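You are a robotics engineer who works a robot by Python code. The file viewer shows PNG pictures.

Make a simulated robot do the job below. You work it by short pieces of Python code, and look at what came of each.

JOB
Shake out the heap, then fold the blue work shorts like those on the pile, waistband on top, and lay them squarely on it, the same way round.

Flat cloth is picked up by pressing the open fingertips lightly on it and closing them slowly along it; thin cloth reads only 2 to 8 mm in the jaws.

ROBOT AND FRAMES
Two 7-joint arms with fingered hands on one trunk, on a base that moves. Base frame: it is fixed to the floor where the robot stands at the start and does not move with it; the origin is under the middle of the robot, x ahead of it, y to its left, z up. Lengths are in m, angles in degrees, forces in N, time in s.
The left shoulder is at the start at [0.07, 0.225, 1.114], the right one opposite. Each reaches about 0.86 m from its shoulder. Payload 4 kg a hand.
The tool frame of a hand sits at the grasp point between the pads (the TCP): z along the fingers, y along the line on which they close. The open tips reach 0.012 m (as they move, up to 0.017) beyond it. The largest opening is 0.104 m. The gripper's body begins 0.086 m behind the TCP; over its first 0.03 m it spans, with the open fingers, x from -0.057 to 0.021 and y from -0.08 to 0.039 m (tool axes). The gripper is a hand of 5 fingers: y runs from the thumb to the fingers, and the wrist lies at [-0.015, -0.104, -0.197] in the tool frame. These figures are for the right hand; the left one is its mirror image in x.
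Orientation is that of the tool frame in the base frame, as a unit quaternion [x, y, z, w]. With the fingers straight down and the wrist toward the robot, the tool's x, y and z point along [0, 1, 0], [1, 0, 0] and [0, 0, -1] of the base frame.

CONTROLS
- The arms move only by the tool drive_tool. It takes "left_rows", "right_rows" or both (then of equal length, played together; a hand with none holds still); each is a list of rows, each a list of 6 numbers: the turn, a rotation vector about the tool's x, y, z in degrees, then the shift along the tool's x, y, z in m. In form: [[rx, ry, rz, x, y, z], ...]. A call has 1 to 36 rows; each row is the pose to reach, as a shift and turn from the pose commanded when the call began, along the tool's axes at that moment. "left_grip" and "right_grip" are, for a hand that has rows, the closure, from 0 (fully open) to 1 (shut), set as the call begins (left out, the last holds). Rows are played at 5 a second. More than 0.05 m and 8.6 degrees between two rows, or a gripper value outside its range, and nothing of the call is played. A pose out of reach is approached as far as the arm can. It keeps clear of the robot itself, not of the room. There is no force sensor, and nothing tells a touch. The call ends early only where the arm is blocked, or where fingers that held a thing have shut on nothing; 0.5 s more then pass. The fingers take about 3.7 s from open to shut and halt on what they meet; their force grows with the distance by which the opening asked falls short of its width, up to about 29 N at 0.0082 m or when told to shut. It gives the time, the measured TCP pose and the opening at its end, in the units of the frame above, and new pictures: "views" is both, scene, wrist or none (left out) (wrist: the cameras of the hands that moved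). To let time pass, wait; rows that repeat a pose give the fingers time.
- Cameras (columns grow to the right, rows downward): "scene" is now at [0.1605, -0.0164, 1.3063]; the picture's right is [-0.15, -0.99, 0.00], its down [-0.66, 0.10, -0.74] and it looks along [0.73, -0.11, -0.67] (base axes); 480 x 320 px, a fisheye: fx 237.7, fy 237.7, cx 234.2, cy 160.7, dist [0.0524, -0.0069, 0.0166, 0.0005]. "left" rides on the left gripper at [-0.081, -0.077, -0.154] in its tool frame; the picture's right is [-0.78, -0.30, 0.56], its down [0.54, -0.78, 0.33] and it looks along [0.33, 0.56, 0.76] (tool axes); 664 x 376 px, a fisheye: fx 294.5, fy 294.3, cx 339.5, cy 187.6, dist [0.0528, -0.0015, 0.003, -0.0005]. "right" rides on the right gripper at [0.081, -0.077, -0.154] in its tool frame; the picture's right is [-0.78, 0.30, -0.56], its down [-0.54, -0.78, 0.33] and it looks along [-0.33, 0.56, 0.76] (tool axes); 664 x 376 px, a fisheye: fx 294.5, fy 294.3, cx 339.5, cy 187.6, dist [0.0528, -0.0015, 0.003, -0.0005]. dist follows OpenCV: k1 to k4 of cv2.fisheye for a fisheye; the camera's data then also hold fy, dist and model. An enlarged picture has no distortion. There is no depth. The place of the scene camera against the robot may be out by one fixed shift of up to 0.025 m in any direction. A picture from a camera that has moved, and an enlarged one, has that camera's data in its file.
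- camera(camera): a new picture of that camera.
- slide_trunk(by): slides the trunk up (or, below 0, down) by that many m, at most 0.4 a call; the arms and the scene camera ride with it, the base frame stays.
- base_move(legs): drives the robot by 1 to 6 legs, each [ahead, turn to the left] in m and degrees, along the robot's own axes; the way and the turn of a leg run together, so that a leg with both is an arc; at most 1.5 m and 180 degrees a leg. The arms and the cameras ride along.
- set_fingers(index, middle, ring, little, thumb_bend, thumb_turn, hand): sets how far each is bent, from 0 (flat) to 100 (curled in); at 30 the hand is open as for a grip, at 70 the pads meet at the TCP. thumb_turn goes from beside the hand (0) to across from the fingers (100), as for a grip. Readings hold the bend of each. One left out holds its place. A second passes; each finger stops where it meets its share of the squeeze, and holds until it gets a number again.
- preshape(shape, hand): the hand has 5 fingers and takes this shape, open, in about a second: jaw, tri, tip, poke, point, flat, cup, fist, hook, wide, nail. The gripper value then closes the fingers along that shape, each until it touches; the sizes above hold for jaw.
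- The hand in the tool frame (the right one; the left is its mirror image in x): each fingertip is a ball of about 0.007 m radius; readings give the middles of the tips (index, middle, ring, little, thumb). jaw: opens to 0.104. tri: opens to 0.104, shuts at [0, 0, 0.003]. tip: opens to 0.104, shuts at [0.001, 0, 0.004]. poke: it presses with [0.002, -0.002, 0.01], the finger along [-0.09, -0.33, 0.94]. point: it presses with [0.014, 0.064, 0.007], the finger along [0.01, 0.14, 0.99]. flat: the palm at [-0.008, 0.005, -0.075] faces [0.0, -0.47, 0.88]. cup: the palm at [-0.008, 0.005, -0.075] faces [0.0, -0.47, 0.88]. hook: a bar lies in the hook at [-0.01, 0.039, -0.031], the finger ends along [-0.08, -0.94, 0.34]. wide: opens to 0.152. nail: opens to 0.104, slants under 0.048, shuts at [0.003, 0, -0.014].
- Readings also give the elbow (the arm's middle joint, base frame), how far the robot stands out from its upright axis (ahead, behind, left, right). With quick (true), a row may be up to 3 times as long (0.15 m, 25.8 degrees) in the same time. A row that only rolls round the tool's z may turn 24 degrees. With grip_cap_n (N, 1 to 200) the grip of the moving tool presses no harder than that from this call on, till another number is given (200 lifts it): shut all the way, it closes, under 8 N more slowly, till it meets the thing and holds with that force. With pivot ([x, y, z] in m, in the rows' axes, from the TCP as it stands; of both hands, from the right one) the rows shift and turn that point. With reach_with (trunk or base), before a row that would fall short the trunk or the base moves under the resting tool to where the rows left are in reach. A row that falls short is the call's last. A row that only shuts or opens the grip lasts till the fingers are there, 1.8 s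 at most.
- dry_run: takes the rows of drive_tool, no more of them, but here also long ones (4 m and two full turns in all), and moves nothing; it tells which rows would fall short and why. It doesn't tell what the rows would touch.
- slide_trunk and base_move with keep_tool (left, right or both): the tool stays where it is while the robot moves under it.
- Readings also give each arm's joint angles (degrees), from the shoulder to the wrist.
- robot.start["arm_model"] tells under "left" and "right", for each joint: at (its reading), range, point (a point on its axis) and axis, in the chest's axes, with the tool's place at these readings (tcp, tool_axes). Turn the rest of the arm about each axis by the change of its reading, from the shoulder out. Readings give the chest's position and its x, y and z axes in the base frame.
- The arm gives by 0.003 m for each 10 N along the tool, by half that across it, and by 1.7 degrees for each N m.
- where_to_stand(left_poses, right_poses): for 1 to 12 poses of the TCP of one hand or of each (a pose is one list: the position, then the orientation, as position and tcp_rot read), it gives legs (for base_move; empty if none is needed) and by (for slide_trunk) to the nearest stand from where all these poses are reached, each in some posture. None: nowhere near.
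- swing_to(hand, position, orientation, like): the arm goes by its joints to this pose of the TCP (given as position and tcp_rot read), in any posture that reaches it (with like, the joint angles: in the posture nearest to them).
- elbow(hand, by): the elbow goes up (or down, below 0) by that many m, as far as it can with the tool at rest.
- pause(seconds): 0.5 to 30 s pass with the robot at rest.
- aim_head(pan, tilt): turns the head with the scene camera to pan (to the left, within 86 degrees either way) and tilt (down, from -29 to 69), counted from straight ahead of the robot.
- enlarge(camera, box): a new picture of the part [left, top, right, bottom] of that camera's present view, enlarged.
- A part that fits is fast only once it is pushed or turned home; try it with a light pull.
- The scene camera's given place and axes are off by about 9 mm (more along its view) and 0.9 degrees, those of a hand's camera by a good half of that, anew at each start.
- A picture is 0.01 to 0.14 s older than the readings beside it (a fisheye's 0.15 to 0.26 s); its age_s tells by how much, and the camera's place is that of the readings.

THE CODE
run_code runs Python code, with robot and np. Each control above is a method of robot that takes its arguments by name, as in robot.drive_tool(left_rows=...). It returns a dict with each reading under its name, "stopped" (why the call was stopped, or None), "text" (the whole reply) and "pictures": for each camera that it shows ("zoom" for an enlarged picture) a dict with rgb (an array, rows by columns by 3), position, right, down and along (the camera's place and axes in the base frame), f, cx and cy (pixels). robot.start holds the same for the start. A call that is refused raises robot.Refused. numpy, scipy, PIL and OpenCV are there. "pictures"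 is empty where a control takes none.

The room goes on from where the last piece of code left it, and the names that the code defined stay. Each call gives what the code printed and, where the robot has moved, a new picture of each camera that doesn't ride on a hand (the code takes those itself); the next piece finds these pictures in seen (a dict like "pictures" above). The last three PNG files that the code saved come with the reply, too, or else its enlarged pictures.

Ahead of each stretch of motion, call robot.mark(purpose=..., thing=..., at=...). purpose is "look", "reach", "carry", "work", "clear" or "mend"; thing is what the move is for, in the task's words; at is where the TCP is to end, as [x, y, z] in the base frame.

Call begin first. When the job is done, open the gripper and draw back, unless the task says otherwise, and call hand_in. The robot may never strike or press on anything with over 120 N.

Request:
begin()

```text
The code runs in /workdir/runs/start0.
clock: 0.0
left_position: [0.593, 0.177, 1.0496]
left_tcp_rot: [0.707, 0.707, 0.0, 0.0]
left_opening: 0.1036
left_shape: jaw
left_bend: [30.0, 30.0, 30.0, 30.0, 30.0, 97.0]
left_fingertips: [[-0.0057, 0.0575, 0.0028], [0.0111, 0.0587, 0.0043], [0.028, 0.0601, -0.0003], [0.0427, 0.0569, -0.0188], [0.0003, -0.0591, 0.0018]]
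left_joint angles: [83.7, 38.5, -57.0, 100.5, 58.3, -97.7, 49.9]
left_elbow: [0.338, 0.417, 1.095]
right_position: [0.5196, -0.3061, 1.1178]
right_tcp_rot: [0.707, 0.707, 0.001, -0.001]
right_opening: 0.1036
right_shape: jaw
right_bend: [30.0, 30.0, 30.0, 30.0, 30.0, 97.0]
right_fingertips: [[0.0059, 0.0577, 0.0031], [-0.0113, 0.0596, 0.0039], [-0.0275, 0.0582, -0.0008], [-0.0431, 0.0564, -0.0189], [0.0, -0.0588, 0.0014]]
right_joint angles: [-14.1, 131.0, 27.3, 107.5, 108.0, -54.8, 38.9]
right_elbow: [0.142, -0.468, 1.326]
trunk travel left (down, up): [-0.609, 0.331]
robot x, y, heading: [-0.0011, -0.0014, -0.0]
stands out: [0.67, 0.27, 0.5, 0.55]
chest position: [0.0002, -0.0, 1.1137]
chest axes: [[1.0, 0.0, -0.0002], [0.0, 1.0, 0.0], [0.0002, 0.0, 1.0]]
head pan, tilt: [-8.4, 42.2]
at 0 s; pictures: scene
```

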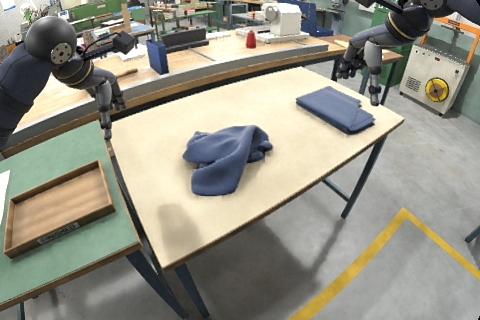

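```python
import numpy as np, cv2, json
from PIL import Image
print(robot.start.keys())
s=robot.start
p=s['pictures']['scene']
print({k:v for k,v in p.items() if k!='rgb'})
print(s['arm_model'])
def save(pic,name,scale=1):
    im=Image.fromarray(pic['rgb'])
    if scale!=1: im=im.resize((int(im.width*scale),int(im.height*scale)),Image.LANCZOS)
    im.save(name)
r=robot.enlarge(camera='scene',box=[280,70,400,150]); z1=r['pictures']['zoom']; save(z1,'a.png')
print(r['text']); print({k:v for k,v in z1.items() if k!='rgb'}, z1['rgb'].shape)
r=robot.enlarge(camera='scene',box=[165,110,300,205]); z2=r['pictures']['zoom']; save(z2,'b.png')
r=robot.enlarge(camera='scene',box=[80,40,440,300]); z3=r['pictures']['zoom']; save(z3,'c.png')
```

```text
dict_keys(['stopped', 'text', 'clock', 'left_position', 'left_tcp_rot', 'left_opening', 'left_shape', 'left_bend', 'left_fingertips', 'left_joint angles', 'left_elbow', 'right_position', 'right_tcp_rot', 'right_opening', 'right_shape', 'right_bend', 'right_fingertips', 'right_joint angles', 'right_elbow', 'trunk travel left (down, up)', 'robot x, y, heading', 'stands out', 'chest position', 'chest axes', 'head pan, tilt', 'pictures', 'arm_model'])
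{'position': array([ 0.1605, -0.0164,  1.3063]), 'right': array([-0.146 , -0.9893,  0.    ]), 'down': array([-0.6646,  0.0981, -0.7408]), 'along': array([ 0.7328, -0.1081, -0.6718]), 'f': 237.7, 'cx': 234.2, 'cy': 160.7, 'fy': 237.7, 'dist': array([ 0.0524, -0.0069,  0.0166,  0.0005]), 'model': 'fisheye', 'age_s': 0.222}
{'left': {'at': [83.66, 38.53, -57.04, 100.46, 58.29, -97.69, 49.94], 'range': [[-66.0, 170.0], [-23.0, 147.0], [-147.0, 147.0], [2.0, 144.0], [-164.0, 164.0], [-115.0, 115.0], [-172.0, 172.0]], 'point': [[0.0698, 0.155, 0.0001], [0.0698, 0.225, 0.0001], [0.1468, 0.2867, -0.0085], [0.338, 0.4175, -0.0187], [0.3979, 0.3521, 0.03], [0.4883, 0.1922, 0.1335], [0.5214, 0.1921, 0.0895]], 'axis': [[0.0, -1.0, 0.0], [0.1102, 0.0, 0.9939], [-0.7776, -0.6229, 0.0862], [0.2443, -0.4256, -0.8713], [-0.4286, 0.7586, -0.4908], [-0.6115, -0.6434, -0.4604], [-0.6017, 0.0003, 0.7987]], 'slides': [False, False, False, False, False, False, False], 'tcp': [0.5927, 0.1771, -0.0638], 'tool_axes': [[0.0003, 1.0, -0.0001], [1.0, -0.0003, -0.0001], [-0.0001, -0.0001, -1.0]]}, 'right': {'at': [-14.06, 130.98, 27.32, 107.49, 107.97, -54.85, 38.9], 'range': [[-66.0, 170.0], [-23.0, 147.0], [-147.0, 147.0], [2.0, 144.0], [-164.0, 164.0], [-115.0, 115.0], [-172.0, 172.0]], 'point': [[0.0698, -0.155, 0.0001], [0.0698, -0.225, 0.0001], [0.0856, -0.2997, 0.0631], [0.1413, -0.468, 0.2125], [0.2348, -0.4297, 0.2177], [0.4149, -0.3213, 0.2016], [0.448, -0.3213, 0.1577]], 'axis': [[0.0, -1.0, 0.0], [-0.9701, 0.0, 0.2428], [0.1592, -0.7549, 0.6363], [-0.2824, 0.5827, 0.762], [0.8544, 0.5139, -0.0764], [0.5019, -0.7786, 0.3766], [0.6016, 0.0014, -0.7988]], 'slides': [False, False, False, False, False, False, False], 'tcp': [0.5193, -0.306, 0.0044], 'tool_axes': [[-0.0003, 1.0, 0.0015], [1.0,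 0.0003, -0.0003], [-0.0003, 0.0015, -1.0]]}}
3.08 times; it has an f, cx and cy of its own
{'position': array([ 0.1605, -0.0164,  1.3063]), 'right': array([-0.146 , -0.9893,  0.    ]), 'down': array([-0.6646,  0.0981, -0.7408]), 'along': array([ 0.7328, -0.1081, -0.6718]), 'f': 731.3, 'cx': -142.6, 'cy': 426.5, 'age_s': 0.222} (480, 480, 3)
at 0 s; pictures: a.png, b.png, c.png
```

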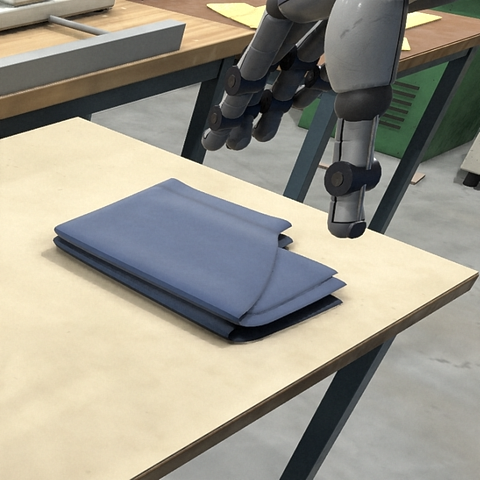

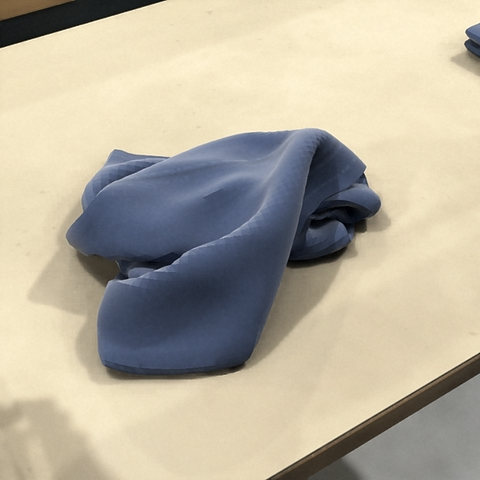

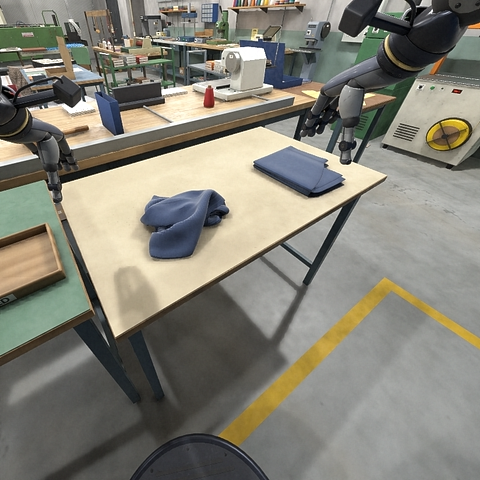

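```python
L0=robot.camera(camera='left')['pictures']['left']; save(L0,'a.png',1.5)
R0=robot.camera(camera='right')['pictures']['right']; save(R0,'b.png',1.5)
S0=robot.camera(camera='scene')['pictures']['scene']; save(S0,'c.png',2)
for p in (L0,R0): print({k:v for k,v in p.items() if k!='rgb'})
```

```text
{'position': array([0.5154, 0.096 , 1.2045]), 'right': array([-0.2965, -0.7761, -0.5566]), 'down': array([-0.7778,  0.5344, -0.3307]), 'along': array([ 0.5541,  0.3349, -0.7621]), 'f': 294.5, 'cx': 339.5, 'cy': 187.6, 'fy': 294.3, 'dist': array([ 0.0528, -0.0015,  0.003 , -0.0005]), 'model': 'fisheye', 'age_s': 0.227}
{'position': array([ 0.4435, -0.2253,  1.2716]), 'right': array([ 0.2979, -0.777 ,  0.5546]), 'down': array([-0.7769, -0.5349, -0.3321]), 'along': array([ 0.5546, -0.3319, -0.763 ]), 'f': 294.5, 'cx': 339.5, 'cy': 187.6, 'fy': 294.3, 'dist': array([ 0.0528, -0.0015,  0.003 , -0.0005]), 'model': 'fisheye', 'age_s': 0.203}
at 0 s; pictures: a.png, b.png, c.png
```

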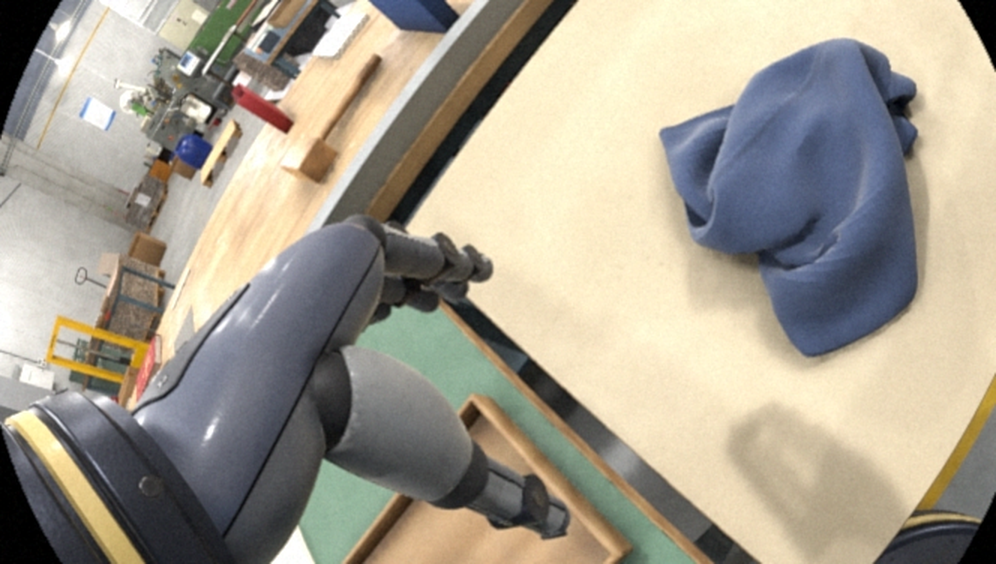

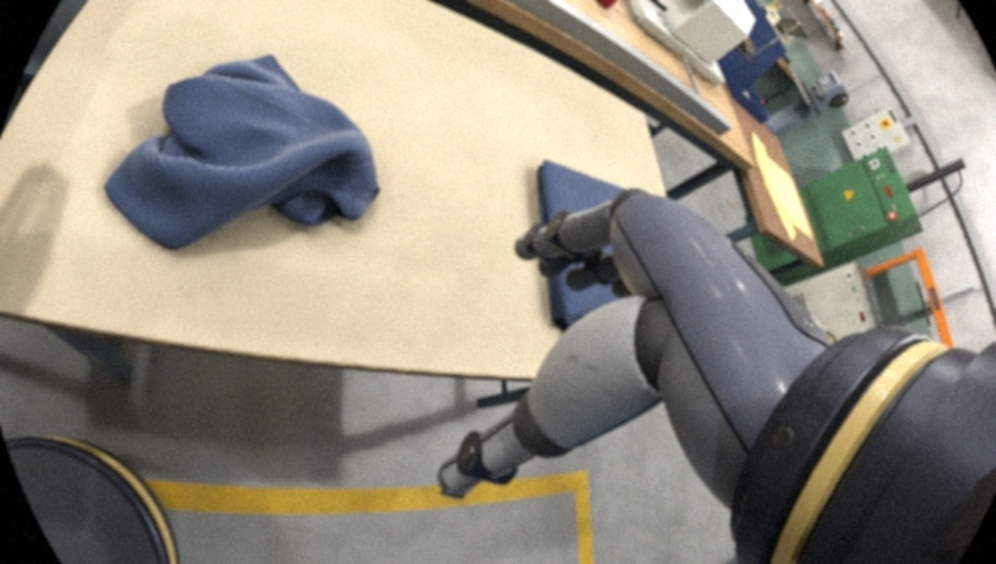

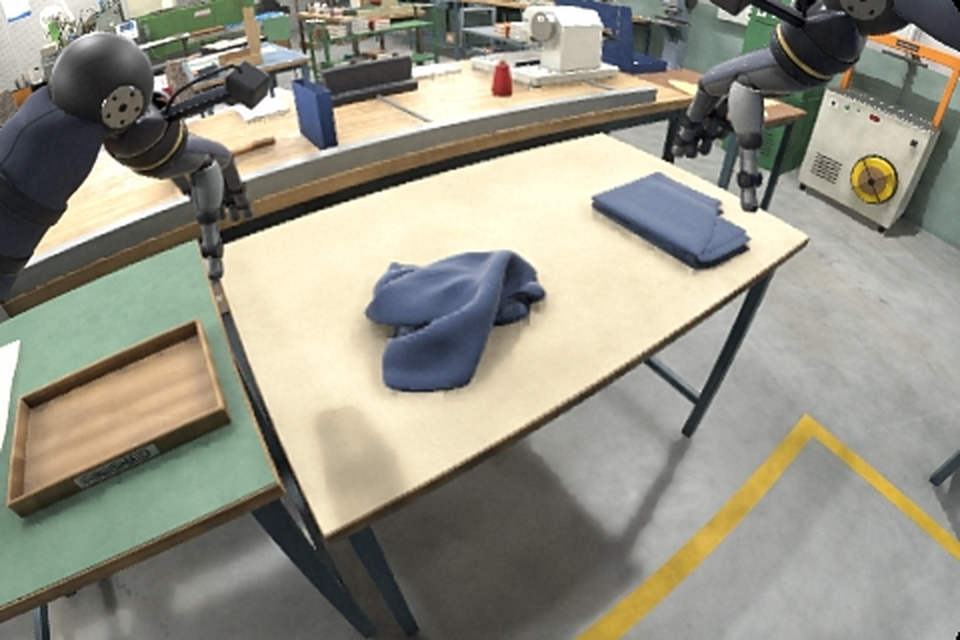

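```python
from scipy.spatial.transform import Rotation as Rot
def ray(p,u,v):
    fx=p['f']; fy=p.get('fy',fx)
    x=(u-p['cx'])/fx; y=(v-p['cy'])/fy
    if p.get('model')=='fisheye':
        k=p['dist']; td=np.hypot(x,y); t=td
        for _ in range(20):
            f=t*(1+k[0]*t**2+k[1]*t**4+k[2]*t**6+k[3]*t**8)-td
            df=1+3*k[0]*t**2+5*k[1]*t**4+7*k[2]*t**6+9*k[3]*t**8
            t-=f/df
        s=np.sin(t)/max(td,1e-9)
        d=np.array([x*s,y*s,np.cos(t)])
    else:
        d=np.array([x,y,1.]); d/=np.linalg.norm(d)
    return d[0]*np.array(p['right'])+d[1]*np.array(p['down'])+d[2]*np.array(p['along'])
def proj(p,P):
    P=np.asarray(P,float); D=P-np.array(p['position'])
    x=D@np.array(p['right']); y=D@np.array(p['down']); z=D@np.array(p['along'])
    fx=p['f']; fy=p.get('fy',fx)
    if p.get('model')=='fisheye':
        k=p['dist']; r=np.hypot(x,y); t=np.arctan2(r,z)
        td=t*(1+k[0]*t**2+k[1]*t**4+k[2]*t**6+k[3]*t**8)
        s=td/np.maximum(r,1e-9)
        return np.stack([x*s*fx+p['cx'],y*s*fy+p['cy']],-1)
    z=np.where(z>1e-3,z,1e-3)
    return np.stack([x/z*fx+p['cx'],y/z*fy+p['cy']],-1)
def onz(p,u,v,z):
    d=ray(p,u,v); o=np.array(p['position']); return o+d*(z-o[2])/d[2]
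def tri(obs):
    A=np.zeros((3,3)); b=np.zeros(3); L=[]
    for p,u,v in obs:
        d=ray(p,u,v); o=np.array(p['position']); M=np.eye(3)-np.outer(d,d); A+=M; b+=M@o; L.append((M,o))
    X=np.linalg.solve(A,b)
    return X.round(4),[round(float(np.linalg.norm(M@(X-o))),4) for M,o in L]
print(tri([(L0,660/1.5,130/1.5),(R0,272/1.5,56/1.5),(S0,393/2,262/2)]))
print(tri([(L0,660/1.5,130/1.5),(R0,272/1.5,56/1.5)]))
print(tri([(L0,808/1.5,356/1.5),(R0,106/1.5,188/1.5),(S0,385/2,385/2)]))
print(tri([(L0,808/1.5,356/1.5),(R0,106/1.5,188/1.5)]))
print(tri([(R0,645/1.5,113/1.5),(S0,604/2,133/2)]))
print(tri([(R0,545/1.5,161/1.5),(S0,593/2,197/2)]))
def topdown(p,z,x0,x1,y0,y1,res=0.001,grid=0.05,name=None):
    xs=np.arange(x1,x0,-res); ys=np.arange(y1,y0,-res)
    X,Y=np.meshgrid(xs,ys,indexing='ij')
    uv=proj(p,np.stack([X,Y,np.full_like(X,z)],-1)).astype(np.float32)
    im=cv2.remap(np.ascontiguousarray(p['rgb']),uv[...,0],uv[...,1],cv2.INTER_CUBIC)
    if grid:
        ov=im.copy()
        for x in np.arange(np.ceil(x0/grid)*grid,x1,grid):
            r=int(round((x1-x)/res)); cv2.line(ov,(0,r),(im.shape[1],r),(255,0,0),1)
        for y in np.arange(np.ceil(y0/grid)*grid,y1,grid):
            c=int(round((y1-y)/res)); cv2.line(ov,(c,0),(c,im.shape[0]),(255,0,0),1)
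        im=cv2.addWeighted(im,0.8,ov,0.2,0)
        for x in np.arange(np.ceil(x0/grid)*grid,x1,grid):
            r=int(round((x1-x)/res)); cv2.putText(im,'%.2f'%x,(2,r-2),0,0.35,(200,0,0),1)
        for y in np.arange(np.ceil(y0/grid)*grid,y1,grid):
            c=int(round((y1-y)/res)); cv2.putText(im,'%.2f'%y,(c+2,10),0,0.35,(200,0,0),1)
    if name: Image.fromarray(im).save(name)
    return im
```

```text
(array([0.8622, 0.0209, 0.8143]), [0.0098, 0.0024, 0.0092])
(array([0.8711, 0.0257, 0.7987]), [0.003, 0.003])
(array([0.5759, 0.0373, 0.8198]), [0.0114, 0.0067, 0.0052])
(array([0.5763, 0.0408, 0.8084]), [0.0082, 0.0082])
(array([ 1.2489, -0.5277,  0.9047]), [0.0037, 0.0037])
(array([ 0.9285, -0.3739,  0.8923]), [0.0018, 0.0018])
at 0 s; pictures: none, as the robot has not moved
```

```python
for p,n in ((S0,'a.png'),(L0,'b.png'),(R0,'c.png')):
    topdown(p,0.80,0.3,1.6,-1.0,0.5,res=0.0016,grid=0.1,name=n)
```

```text
at 0 s; pictures: a.png, b.png, c.png
```

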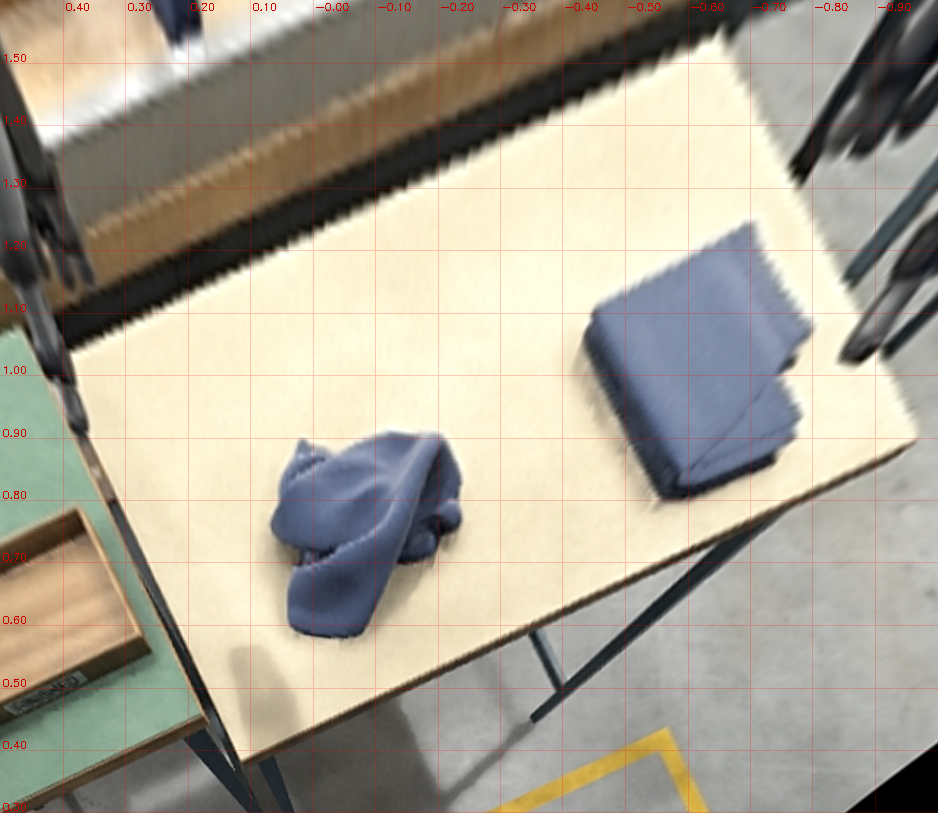

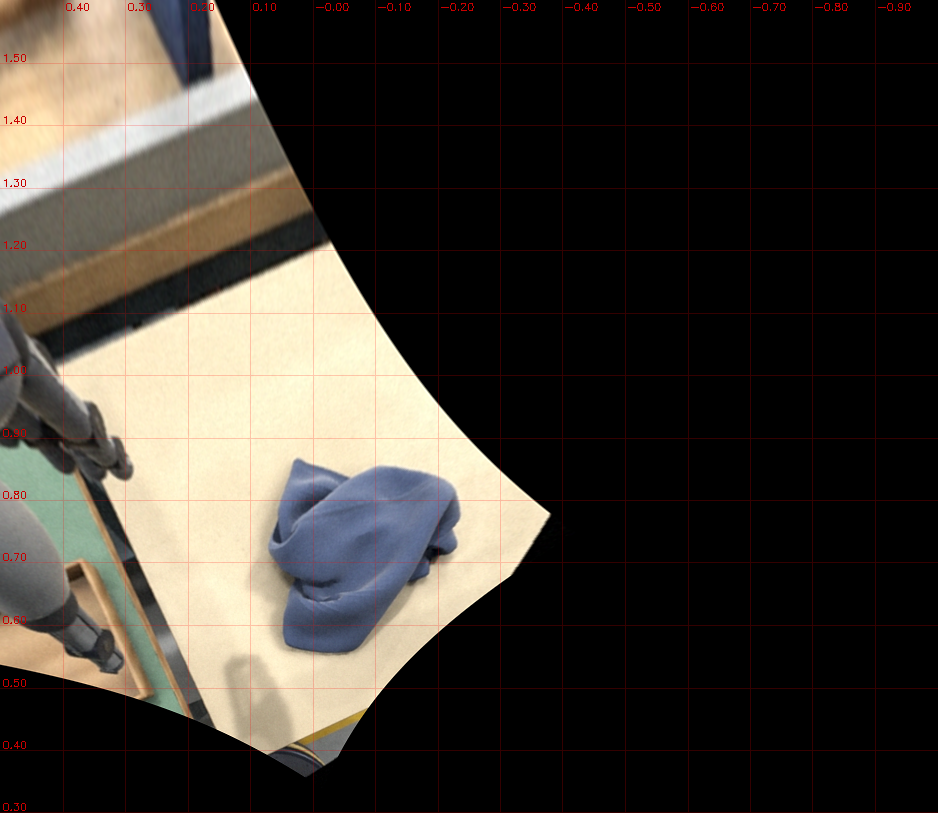

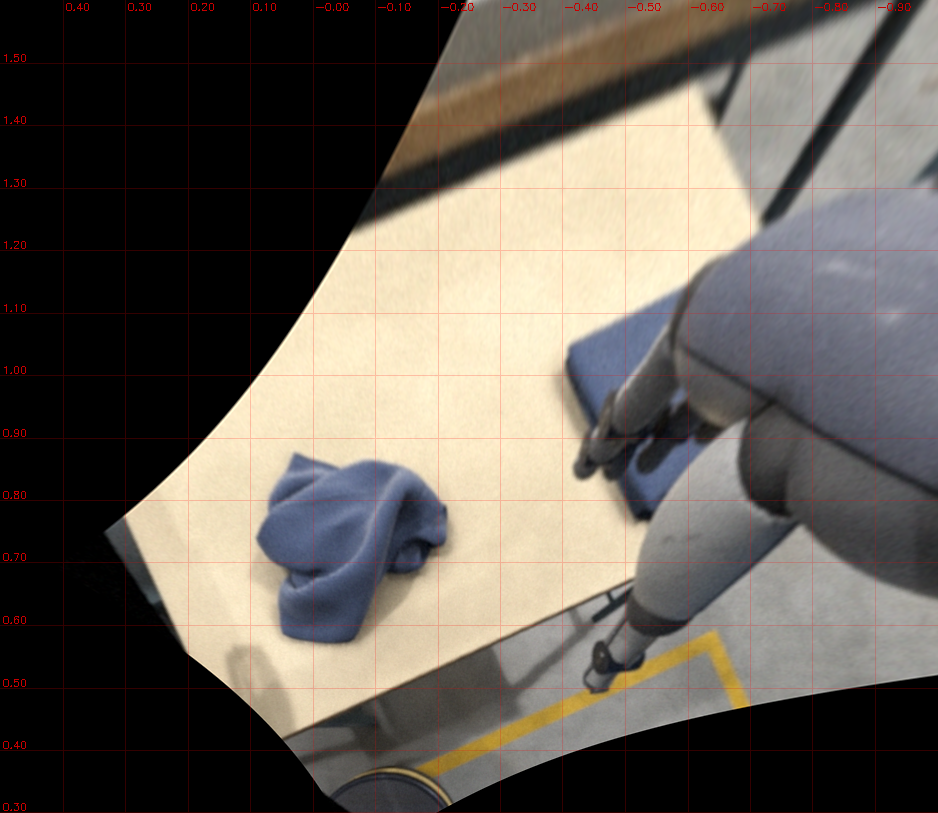

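```python
r=robot.enlarge(camera='scene',box=[292,80,380,140]); zp=r['pictures']['zoom']; save(zp,'a.png',2); print(r['text'])
r=robot.enlarge(camera='scene',box=[335,92,380,137]); zp2=r['pictures']['zoom']; save(zp2,'b.png',2); print(r['text'])
topdown(zp,0.83,0.7,1.25,-0.85,-0.3,res=0.0006,grid=0.05,name='c.png');
```

```text
4.33 times; it has an f, cx and cy of its own
7.53 times; it has an f, cx and cy of its own
at 0 s; pictures: a.png, b.png, c.png
```

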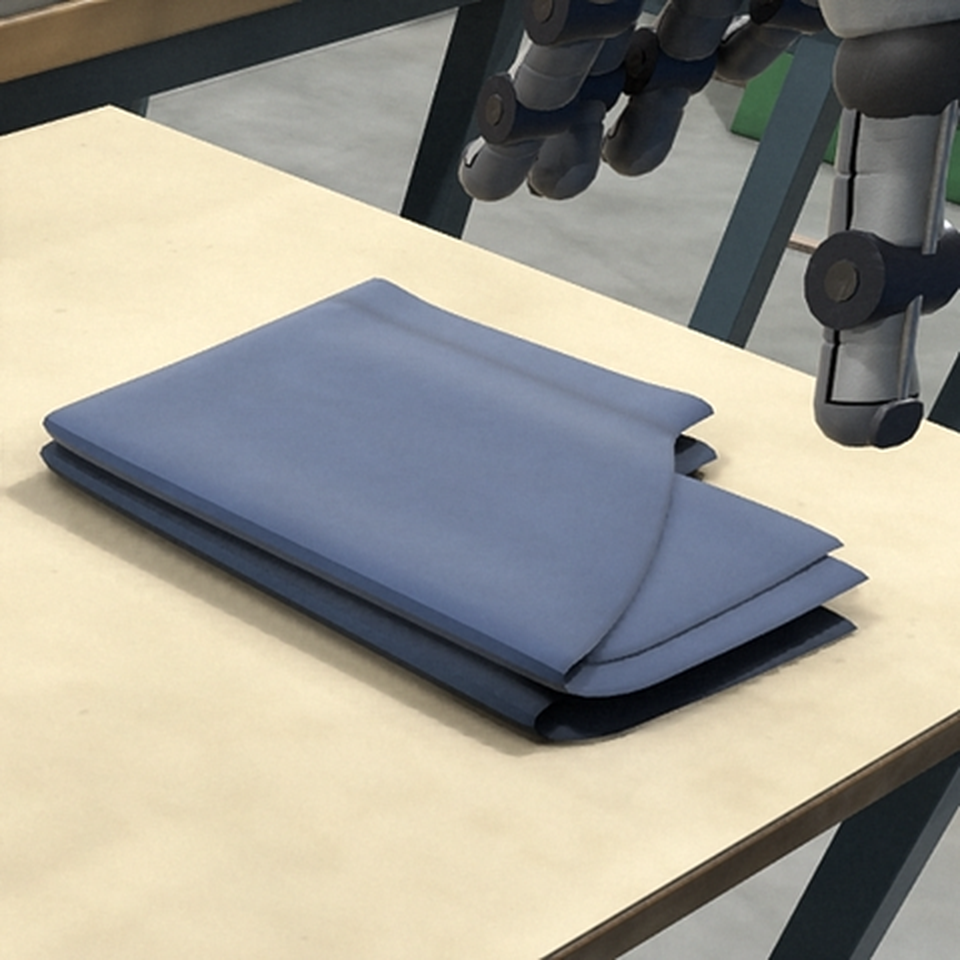

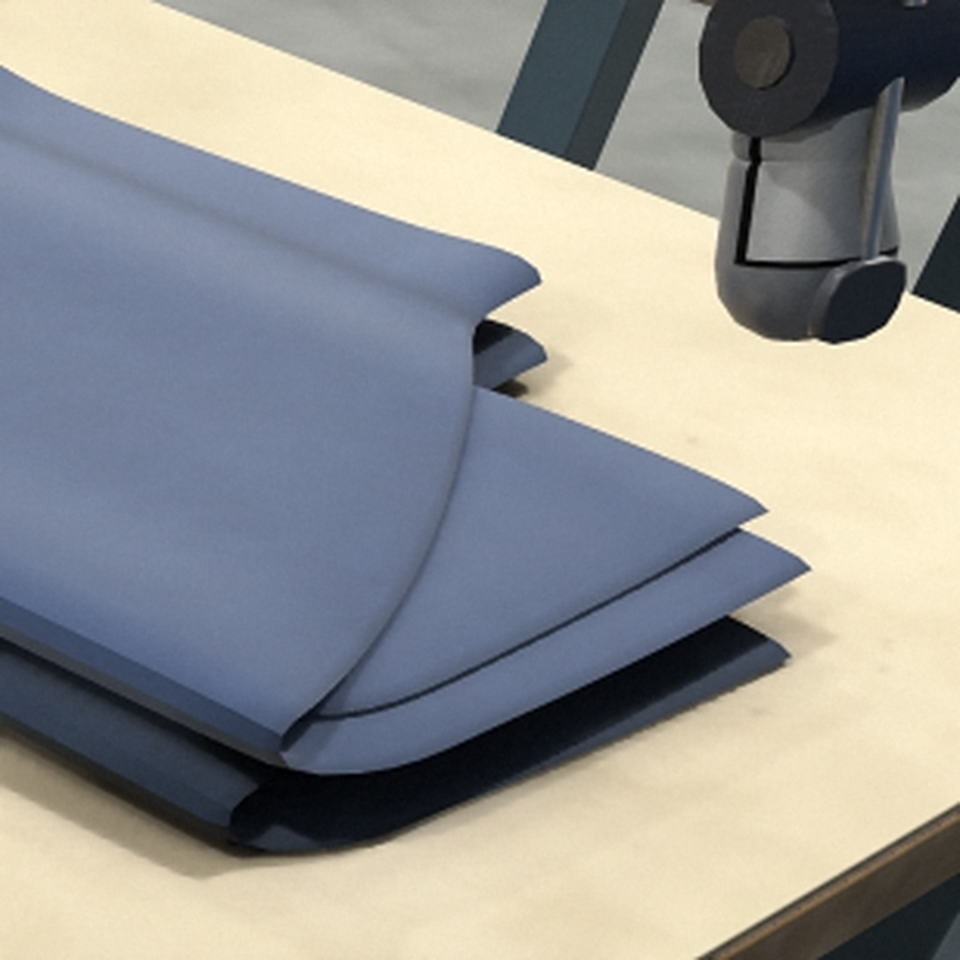

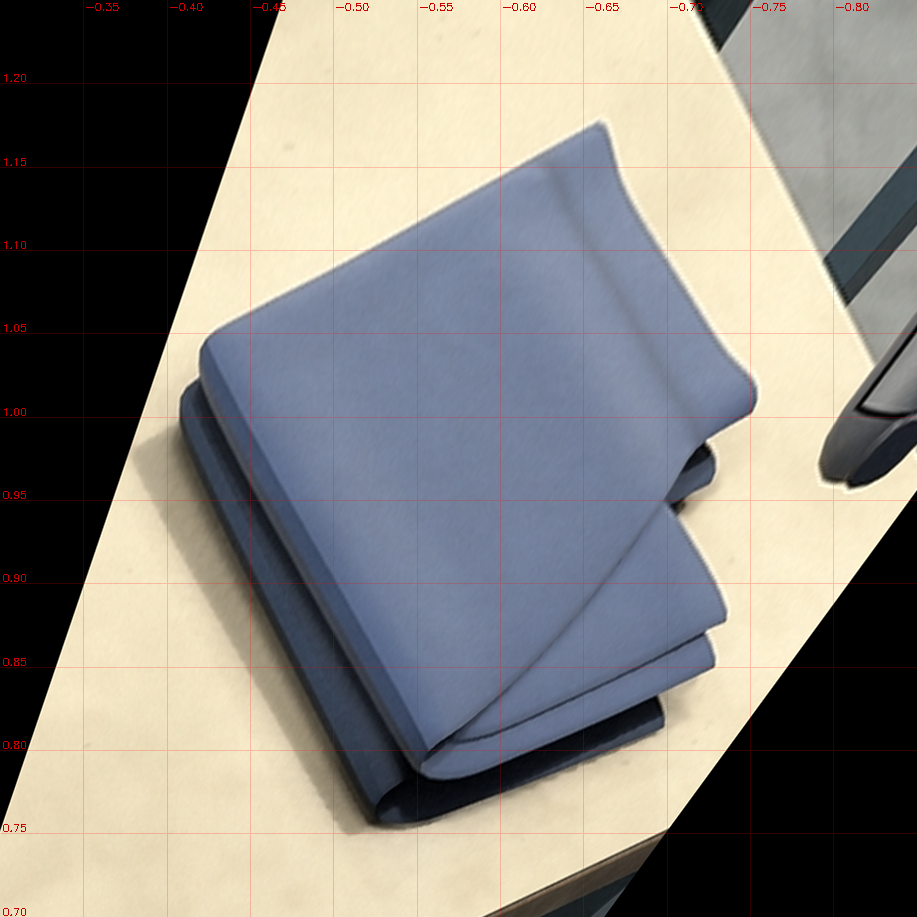

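```python
r=robot.enlarge(camera='left',box=[425,15,625,245]); hl=r['pictures']['zoom']; save(hl,'a.png',1.5); print(r['text'],hl['rgb'].shape)
r=robot.enlarge(camera='right',box=[60,25,265,175]); hr=r['pictures']['zoom']; save(hr,'b.png',1.5); print(r['text'])
r=robot.enlarge(camera='scene',box=[178,118,278,200]); hs=r['pictures']['zoom']; save(hs,'c.png',2); print(r['text'])
```

```text
1.80 times; it has an f, cx and cy of its own (664, 664, 3)
1.87 times; it has an f, cx and cy of its own
4.69 times; it has an f, cx and cy of its own
at 0 s; pictures: a.png, b.png, c.png
```

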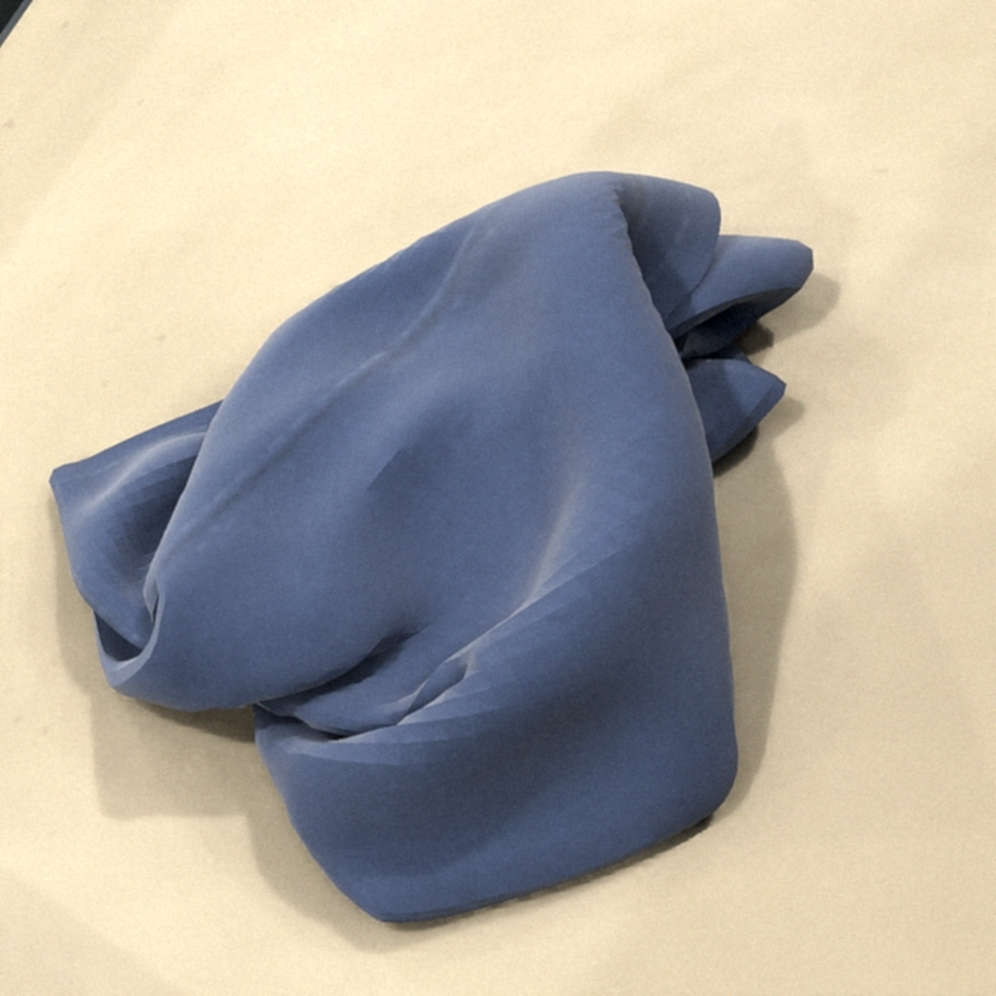

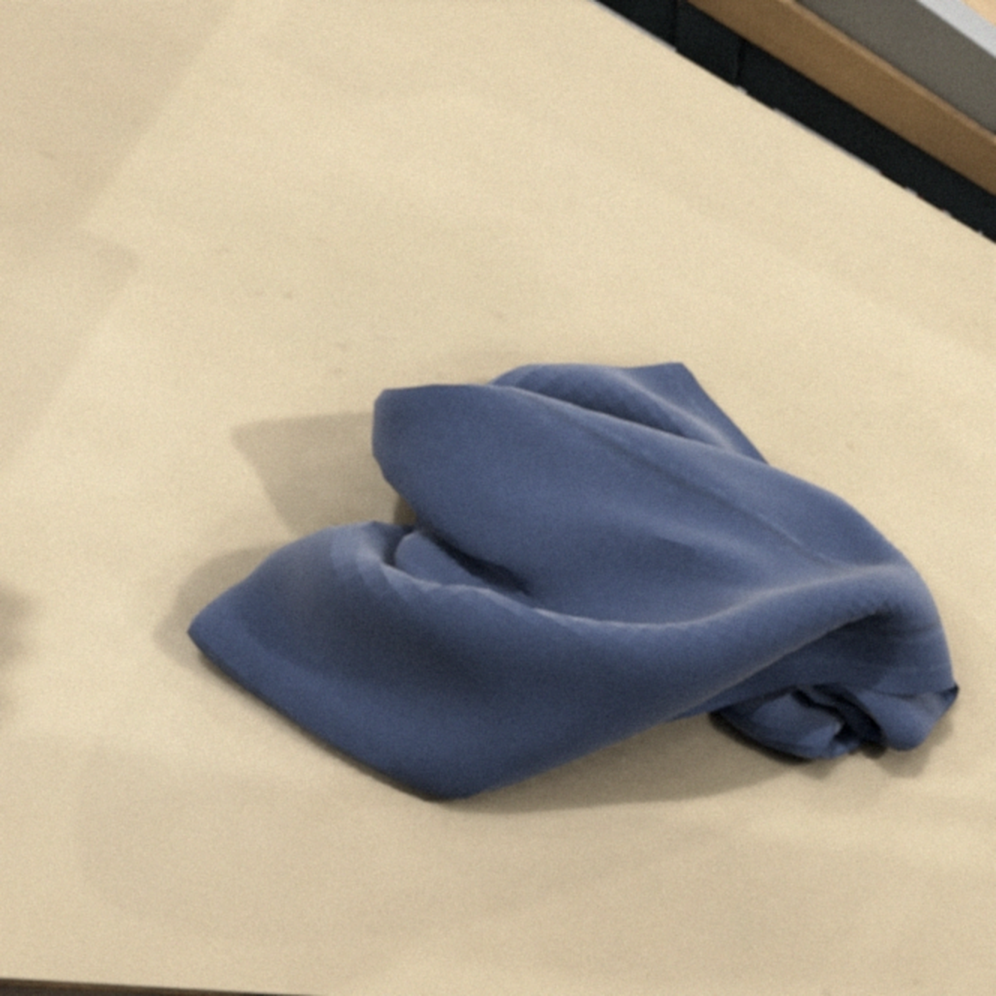

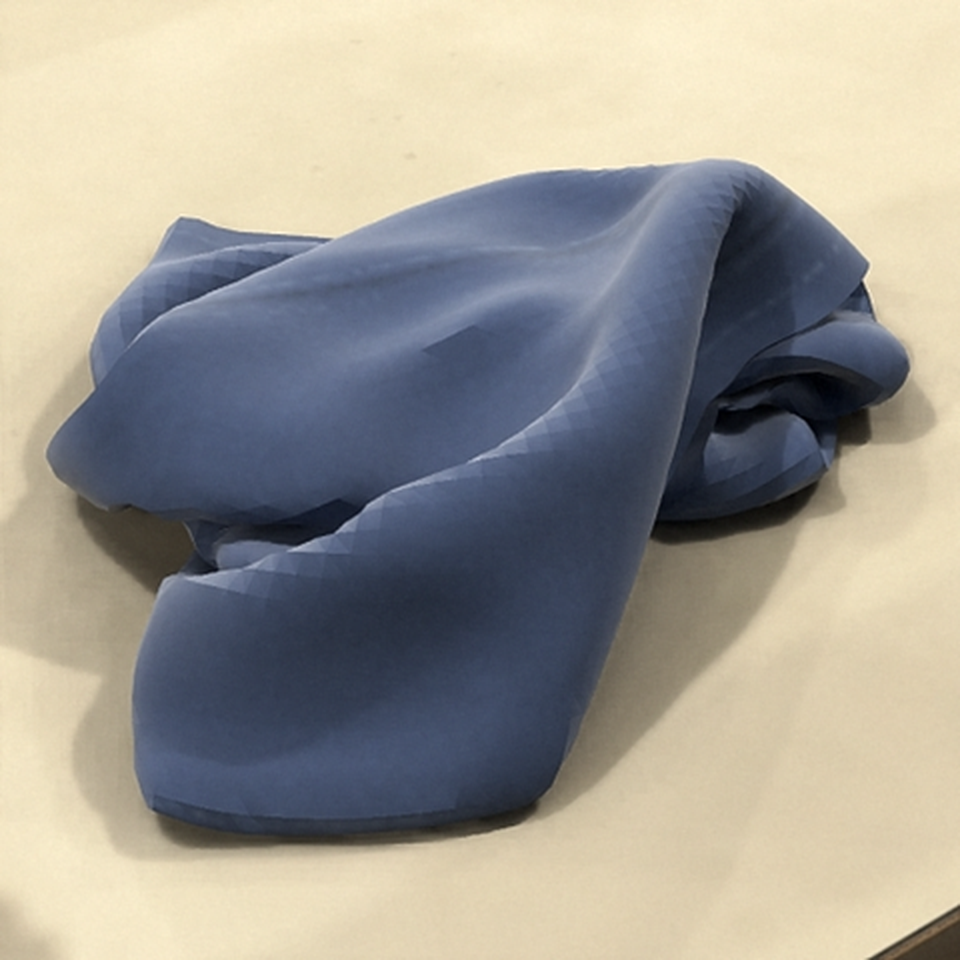

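```python
def enh(rgb,clip=3.0):
    lab=cv2.cvtColor(np.ascontiguousarray(rgb),cv2.COLOR_RGB2LAB)
    lab[...,0]=cv2.createCLAHE(clip,(4,4)).apply(lab[...,0])
    return cv2.cvtColor(lab,cv2.COLOR_LAB2RGB)
def zoom(cam,box,name=None,scale=1.5,e=False):
    z=robot.enlarge(camera=cam,box=[int(b) for b in box])['pictures']['zoom']
    if name:
        save({'rgb':enh(z['rgb']) if e else z['rgb']},name,scale)
    return z
za=zoom('left',[432,70,530,180],'a.png',e=True)
zb=zoom('left',[530,20,620,120],'b.png',e=True)
zc=zoom('left',[495,135,615,240],'c.png',e=True)
```

```text
at 0 s; pictures: a.png, b.png, c.png
```

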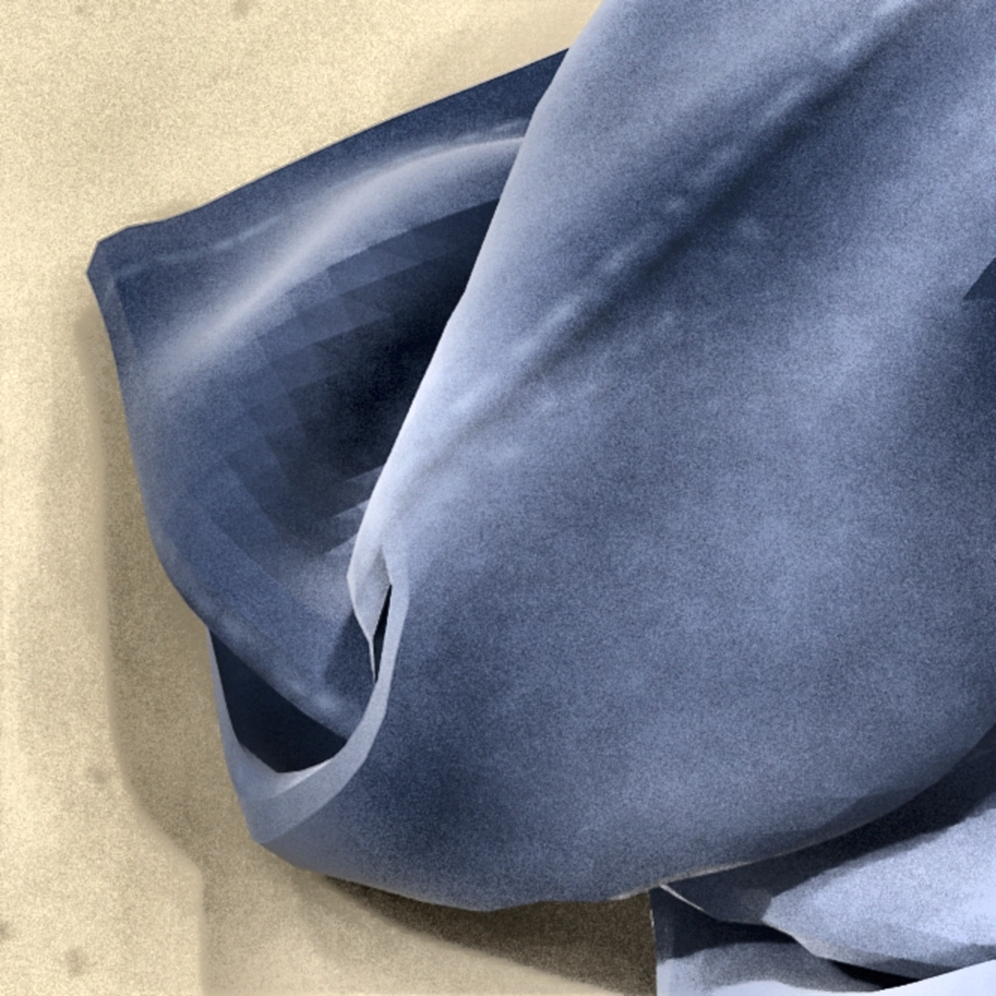

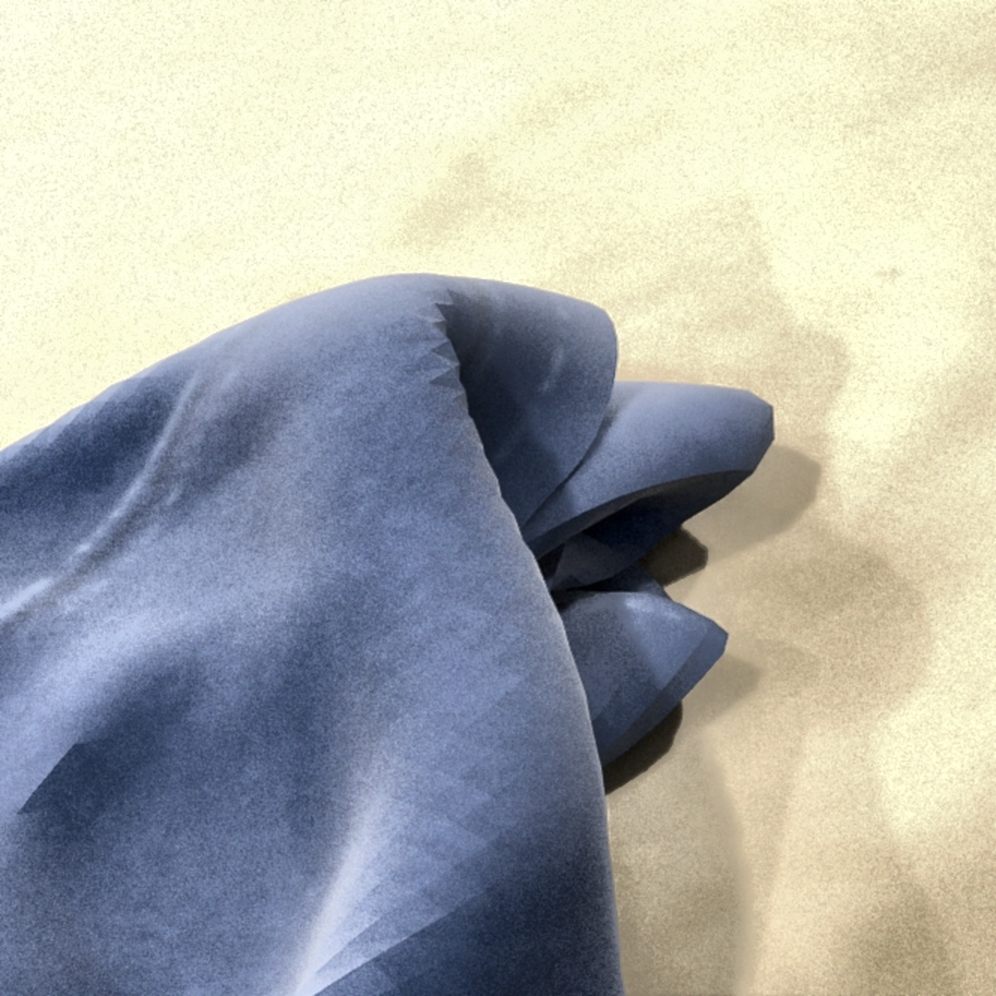

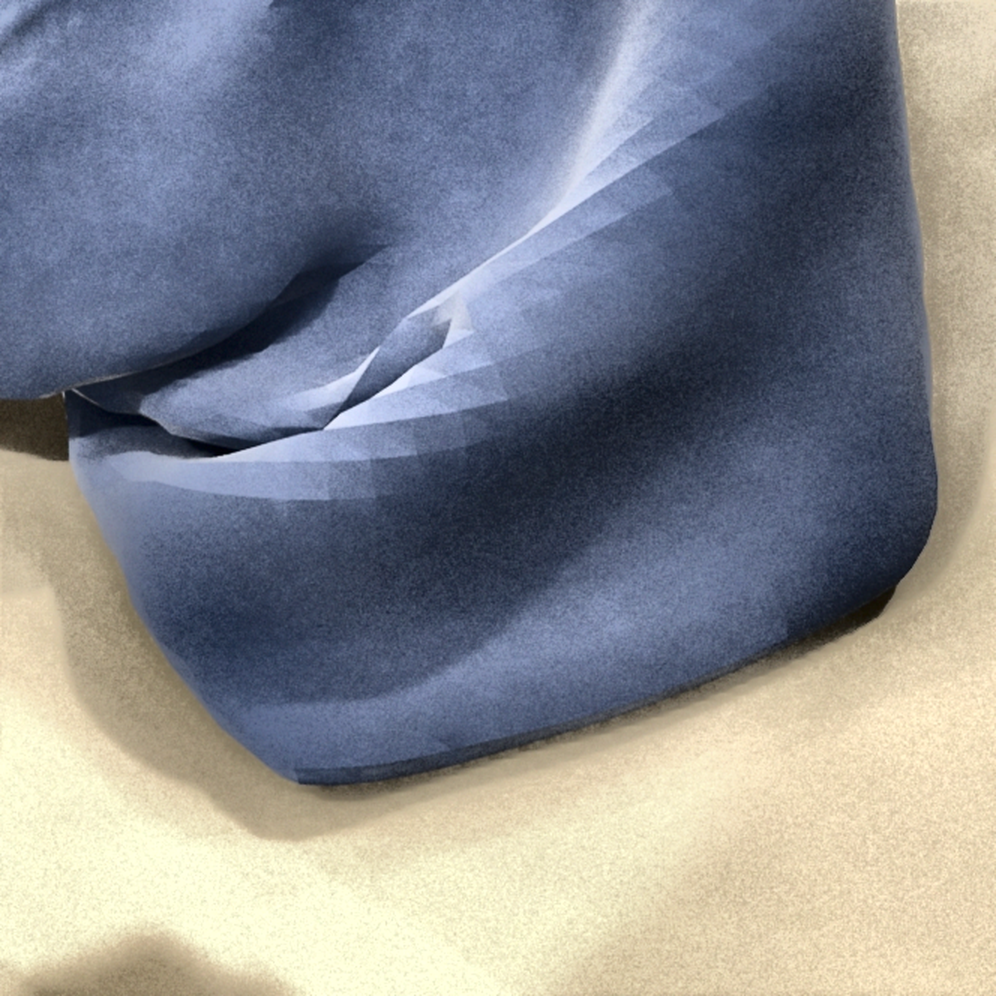

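```python
from scipy.optimize import least_squares
from scipy.ndimage import map_coordinates
def edge_pts(p,A,B,n=25,w=8,inside=None):
    # A,B 3D approx ends; returns pixel edge points (brightest drop going outward)
    g=p['rgb'].astype(float); g=(g[...,0]+g[...,1])/2
    out=[]
    for t in np.linspace(0,1,n):
        P=A+(B-A)*t; uv=proj(p,P); uv2=proj(p,P+(B-A)*0.01); ui=proj(p,P+inside*0.01)
        d=uv2-uv; d/=np.linalg.norm(d); nn=np.array([d[1],-d[0]])
        if nn@(ui-uv)>0: nn=-nn
        s=np.arange(-w,w,0.25)
        pts=uv[None]+s[:,None]*nn[None]
        if pts.min()<3 or pts[:,0].max()>g.shape[1]-4 or pts[:,1].max()>g.shape[0]-4: continue
        v=sum(map_coordinates(g,[pts[:,1]+k*d[1],pts[:,0]+k*d[0]],order=1) for k in(-1,0,1))/3
        top=np.median(v[:6])
        if top<170: continue
        dv=v[:-4]-v[4:]
        c=np.where((dv>18)&(dv>=np.roll(dv,1))&(dv>=np.roll(dv,-1)))[0]
        if len(c)==0: continue
        i=c[0]
        out.append(uv+nn*s[i+2])
    return np.array(out)
Z=0.8
def P3(x,y,z=Z): return np.array([x,y,z])
ub=np.array([.906,.423,0]); ua=np.array([.423,-.906,0])
E=[]
E.append((S0,'S','near',edge_pts(S0,P3(.40,.08),P3(.885,-.94),inside=ub,w=4)))
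E.append((S0,'S','far',edge_pts(S0,P3(1.07,.31),P3(1.54,-.63),inside=-ub,w=4)))
E.append((S0,'S','left',edge_pts(S0,P3(.40,.125),P3(.80,.305),inside=ua,w=4)))
E.append((S0,'S','right',edge_pts(S0,P3(1.53,-.665),P3(1.35,-.755),n=8,inside=-ua,w=4)))
E.append((S0,'S','right',edge_pts(S0,P3(.99,-.92),P3(.91,-.96),n=5,inside=-ua,w=4)))
E.append((L0,'L','far',edge_pts(L0,P3(1.025,.39),P3(1.2,0.0),inside=-ub)))
E.append((L0,'L','left',edge_pts(L0,P3(.45,.162),P3(.80,.335),inside=ua)))
E.append((R0,'R','far',edge_pts(R0,P3(1.245,-.09),P3(1.455,-.59),inside=-ub,w=5)))
E.append((R0,'R','near',edge_pts(R0,P3(.43,.025),P3(.665,-.50),inside=ub)))
E.append((R0,'R','right',edge_pts(R0,P3(1.44,-.625),P3(1.26,-.71),n=10,inside=-ua,w=5)))
E.append((R0,'R','left',edge_pts(R0,P3(.58,.215),P3(.76,.298),n=10,inside=ua,w=5)))
for p,nm,f in ((S0,'S','a.png'),(L0,'L','b.png'),(R0,'R','c.png')):
    im=cv2.resize(p['rgb'],None,fx=1.5,fy=1.5)
    for q,c,e,pts in E:
        if c==nm:
            print(c,e,len(pts))
            for u,v in pts: cv2.circle(im,(int((u+.5)*1.5),int((v+.5)*1.5)),2,(255,0,0),-1)
    Image.fromarray(im).save(f)
```

```text
S near 25
S far 25
S left 25
S right 8
S right 5
L far 25
L left 24
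R far 23
R near 25
R right 10
R left 8
at 0 s; pictures: a.png, b.png, c.png
```

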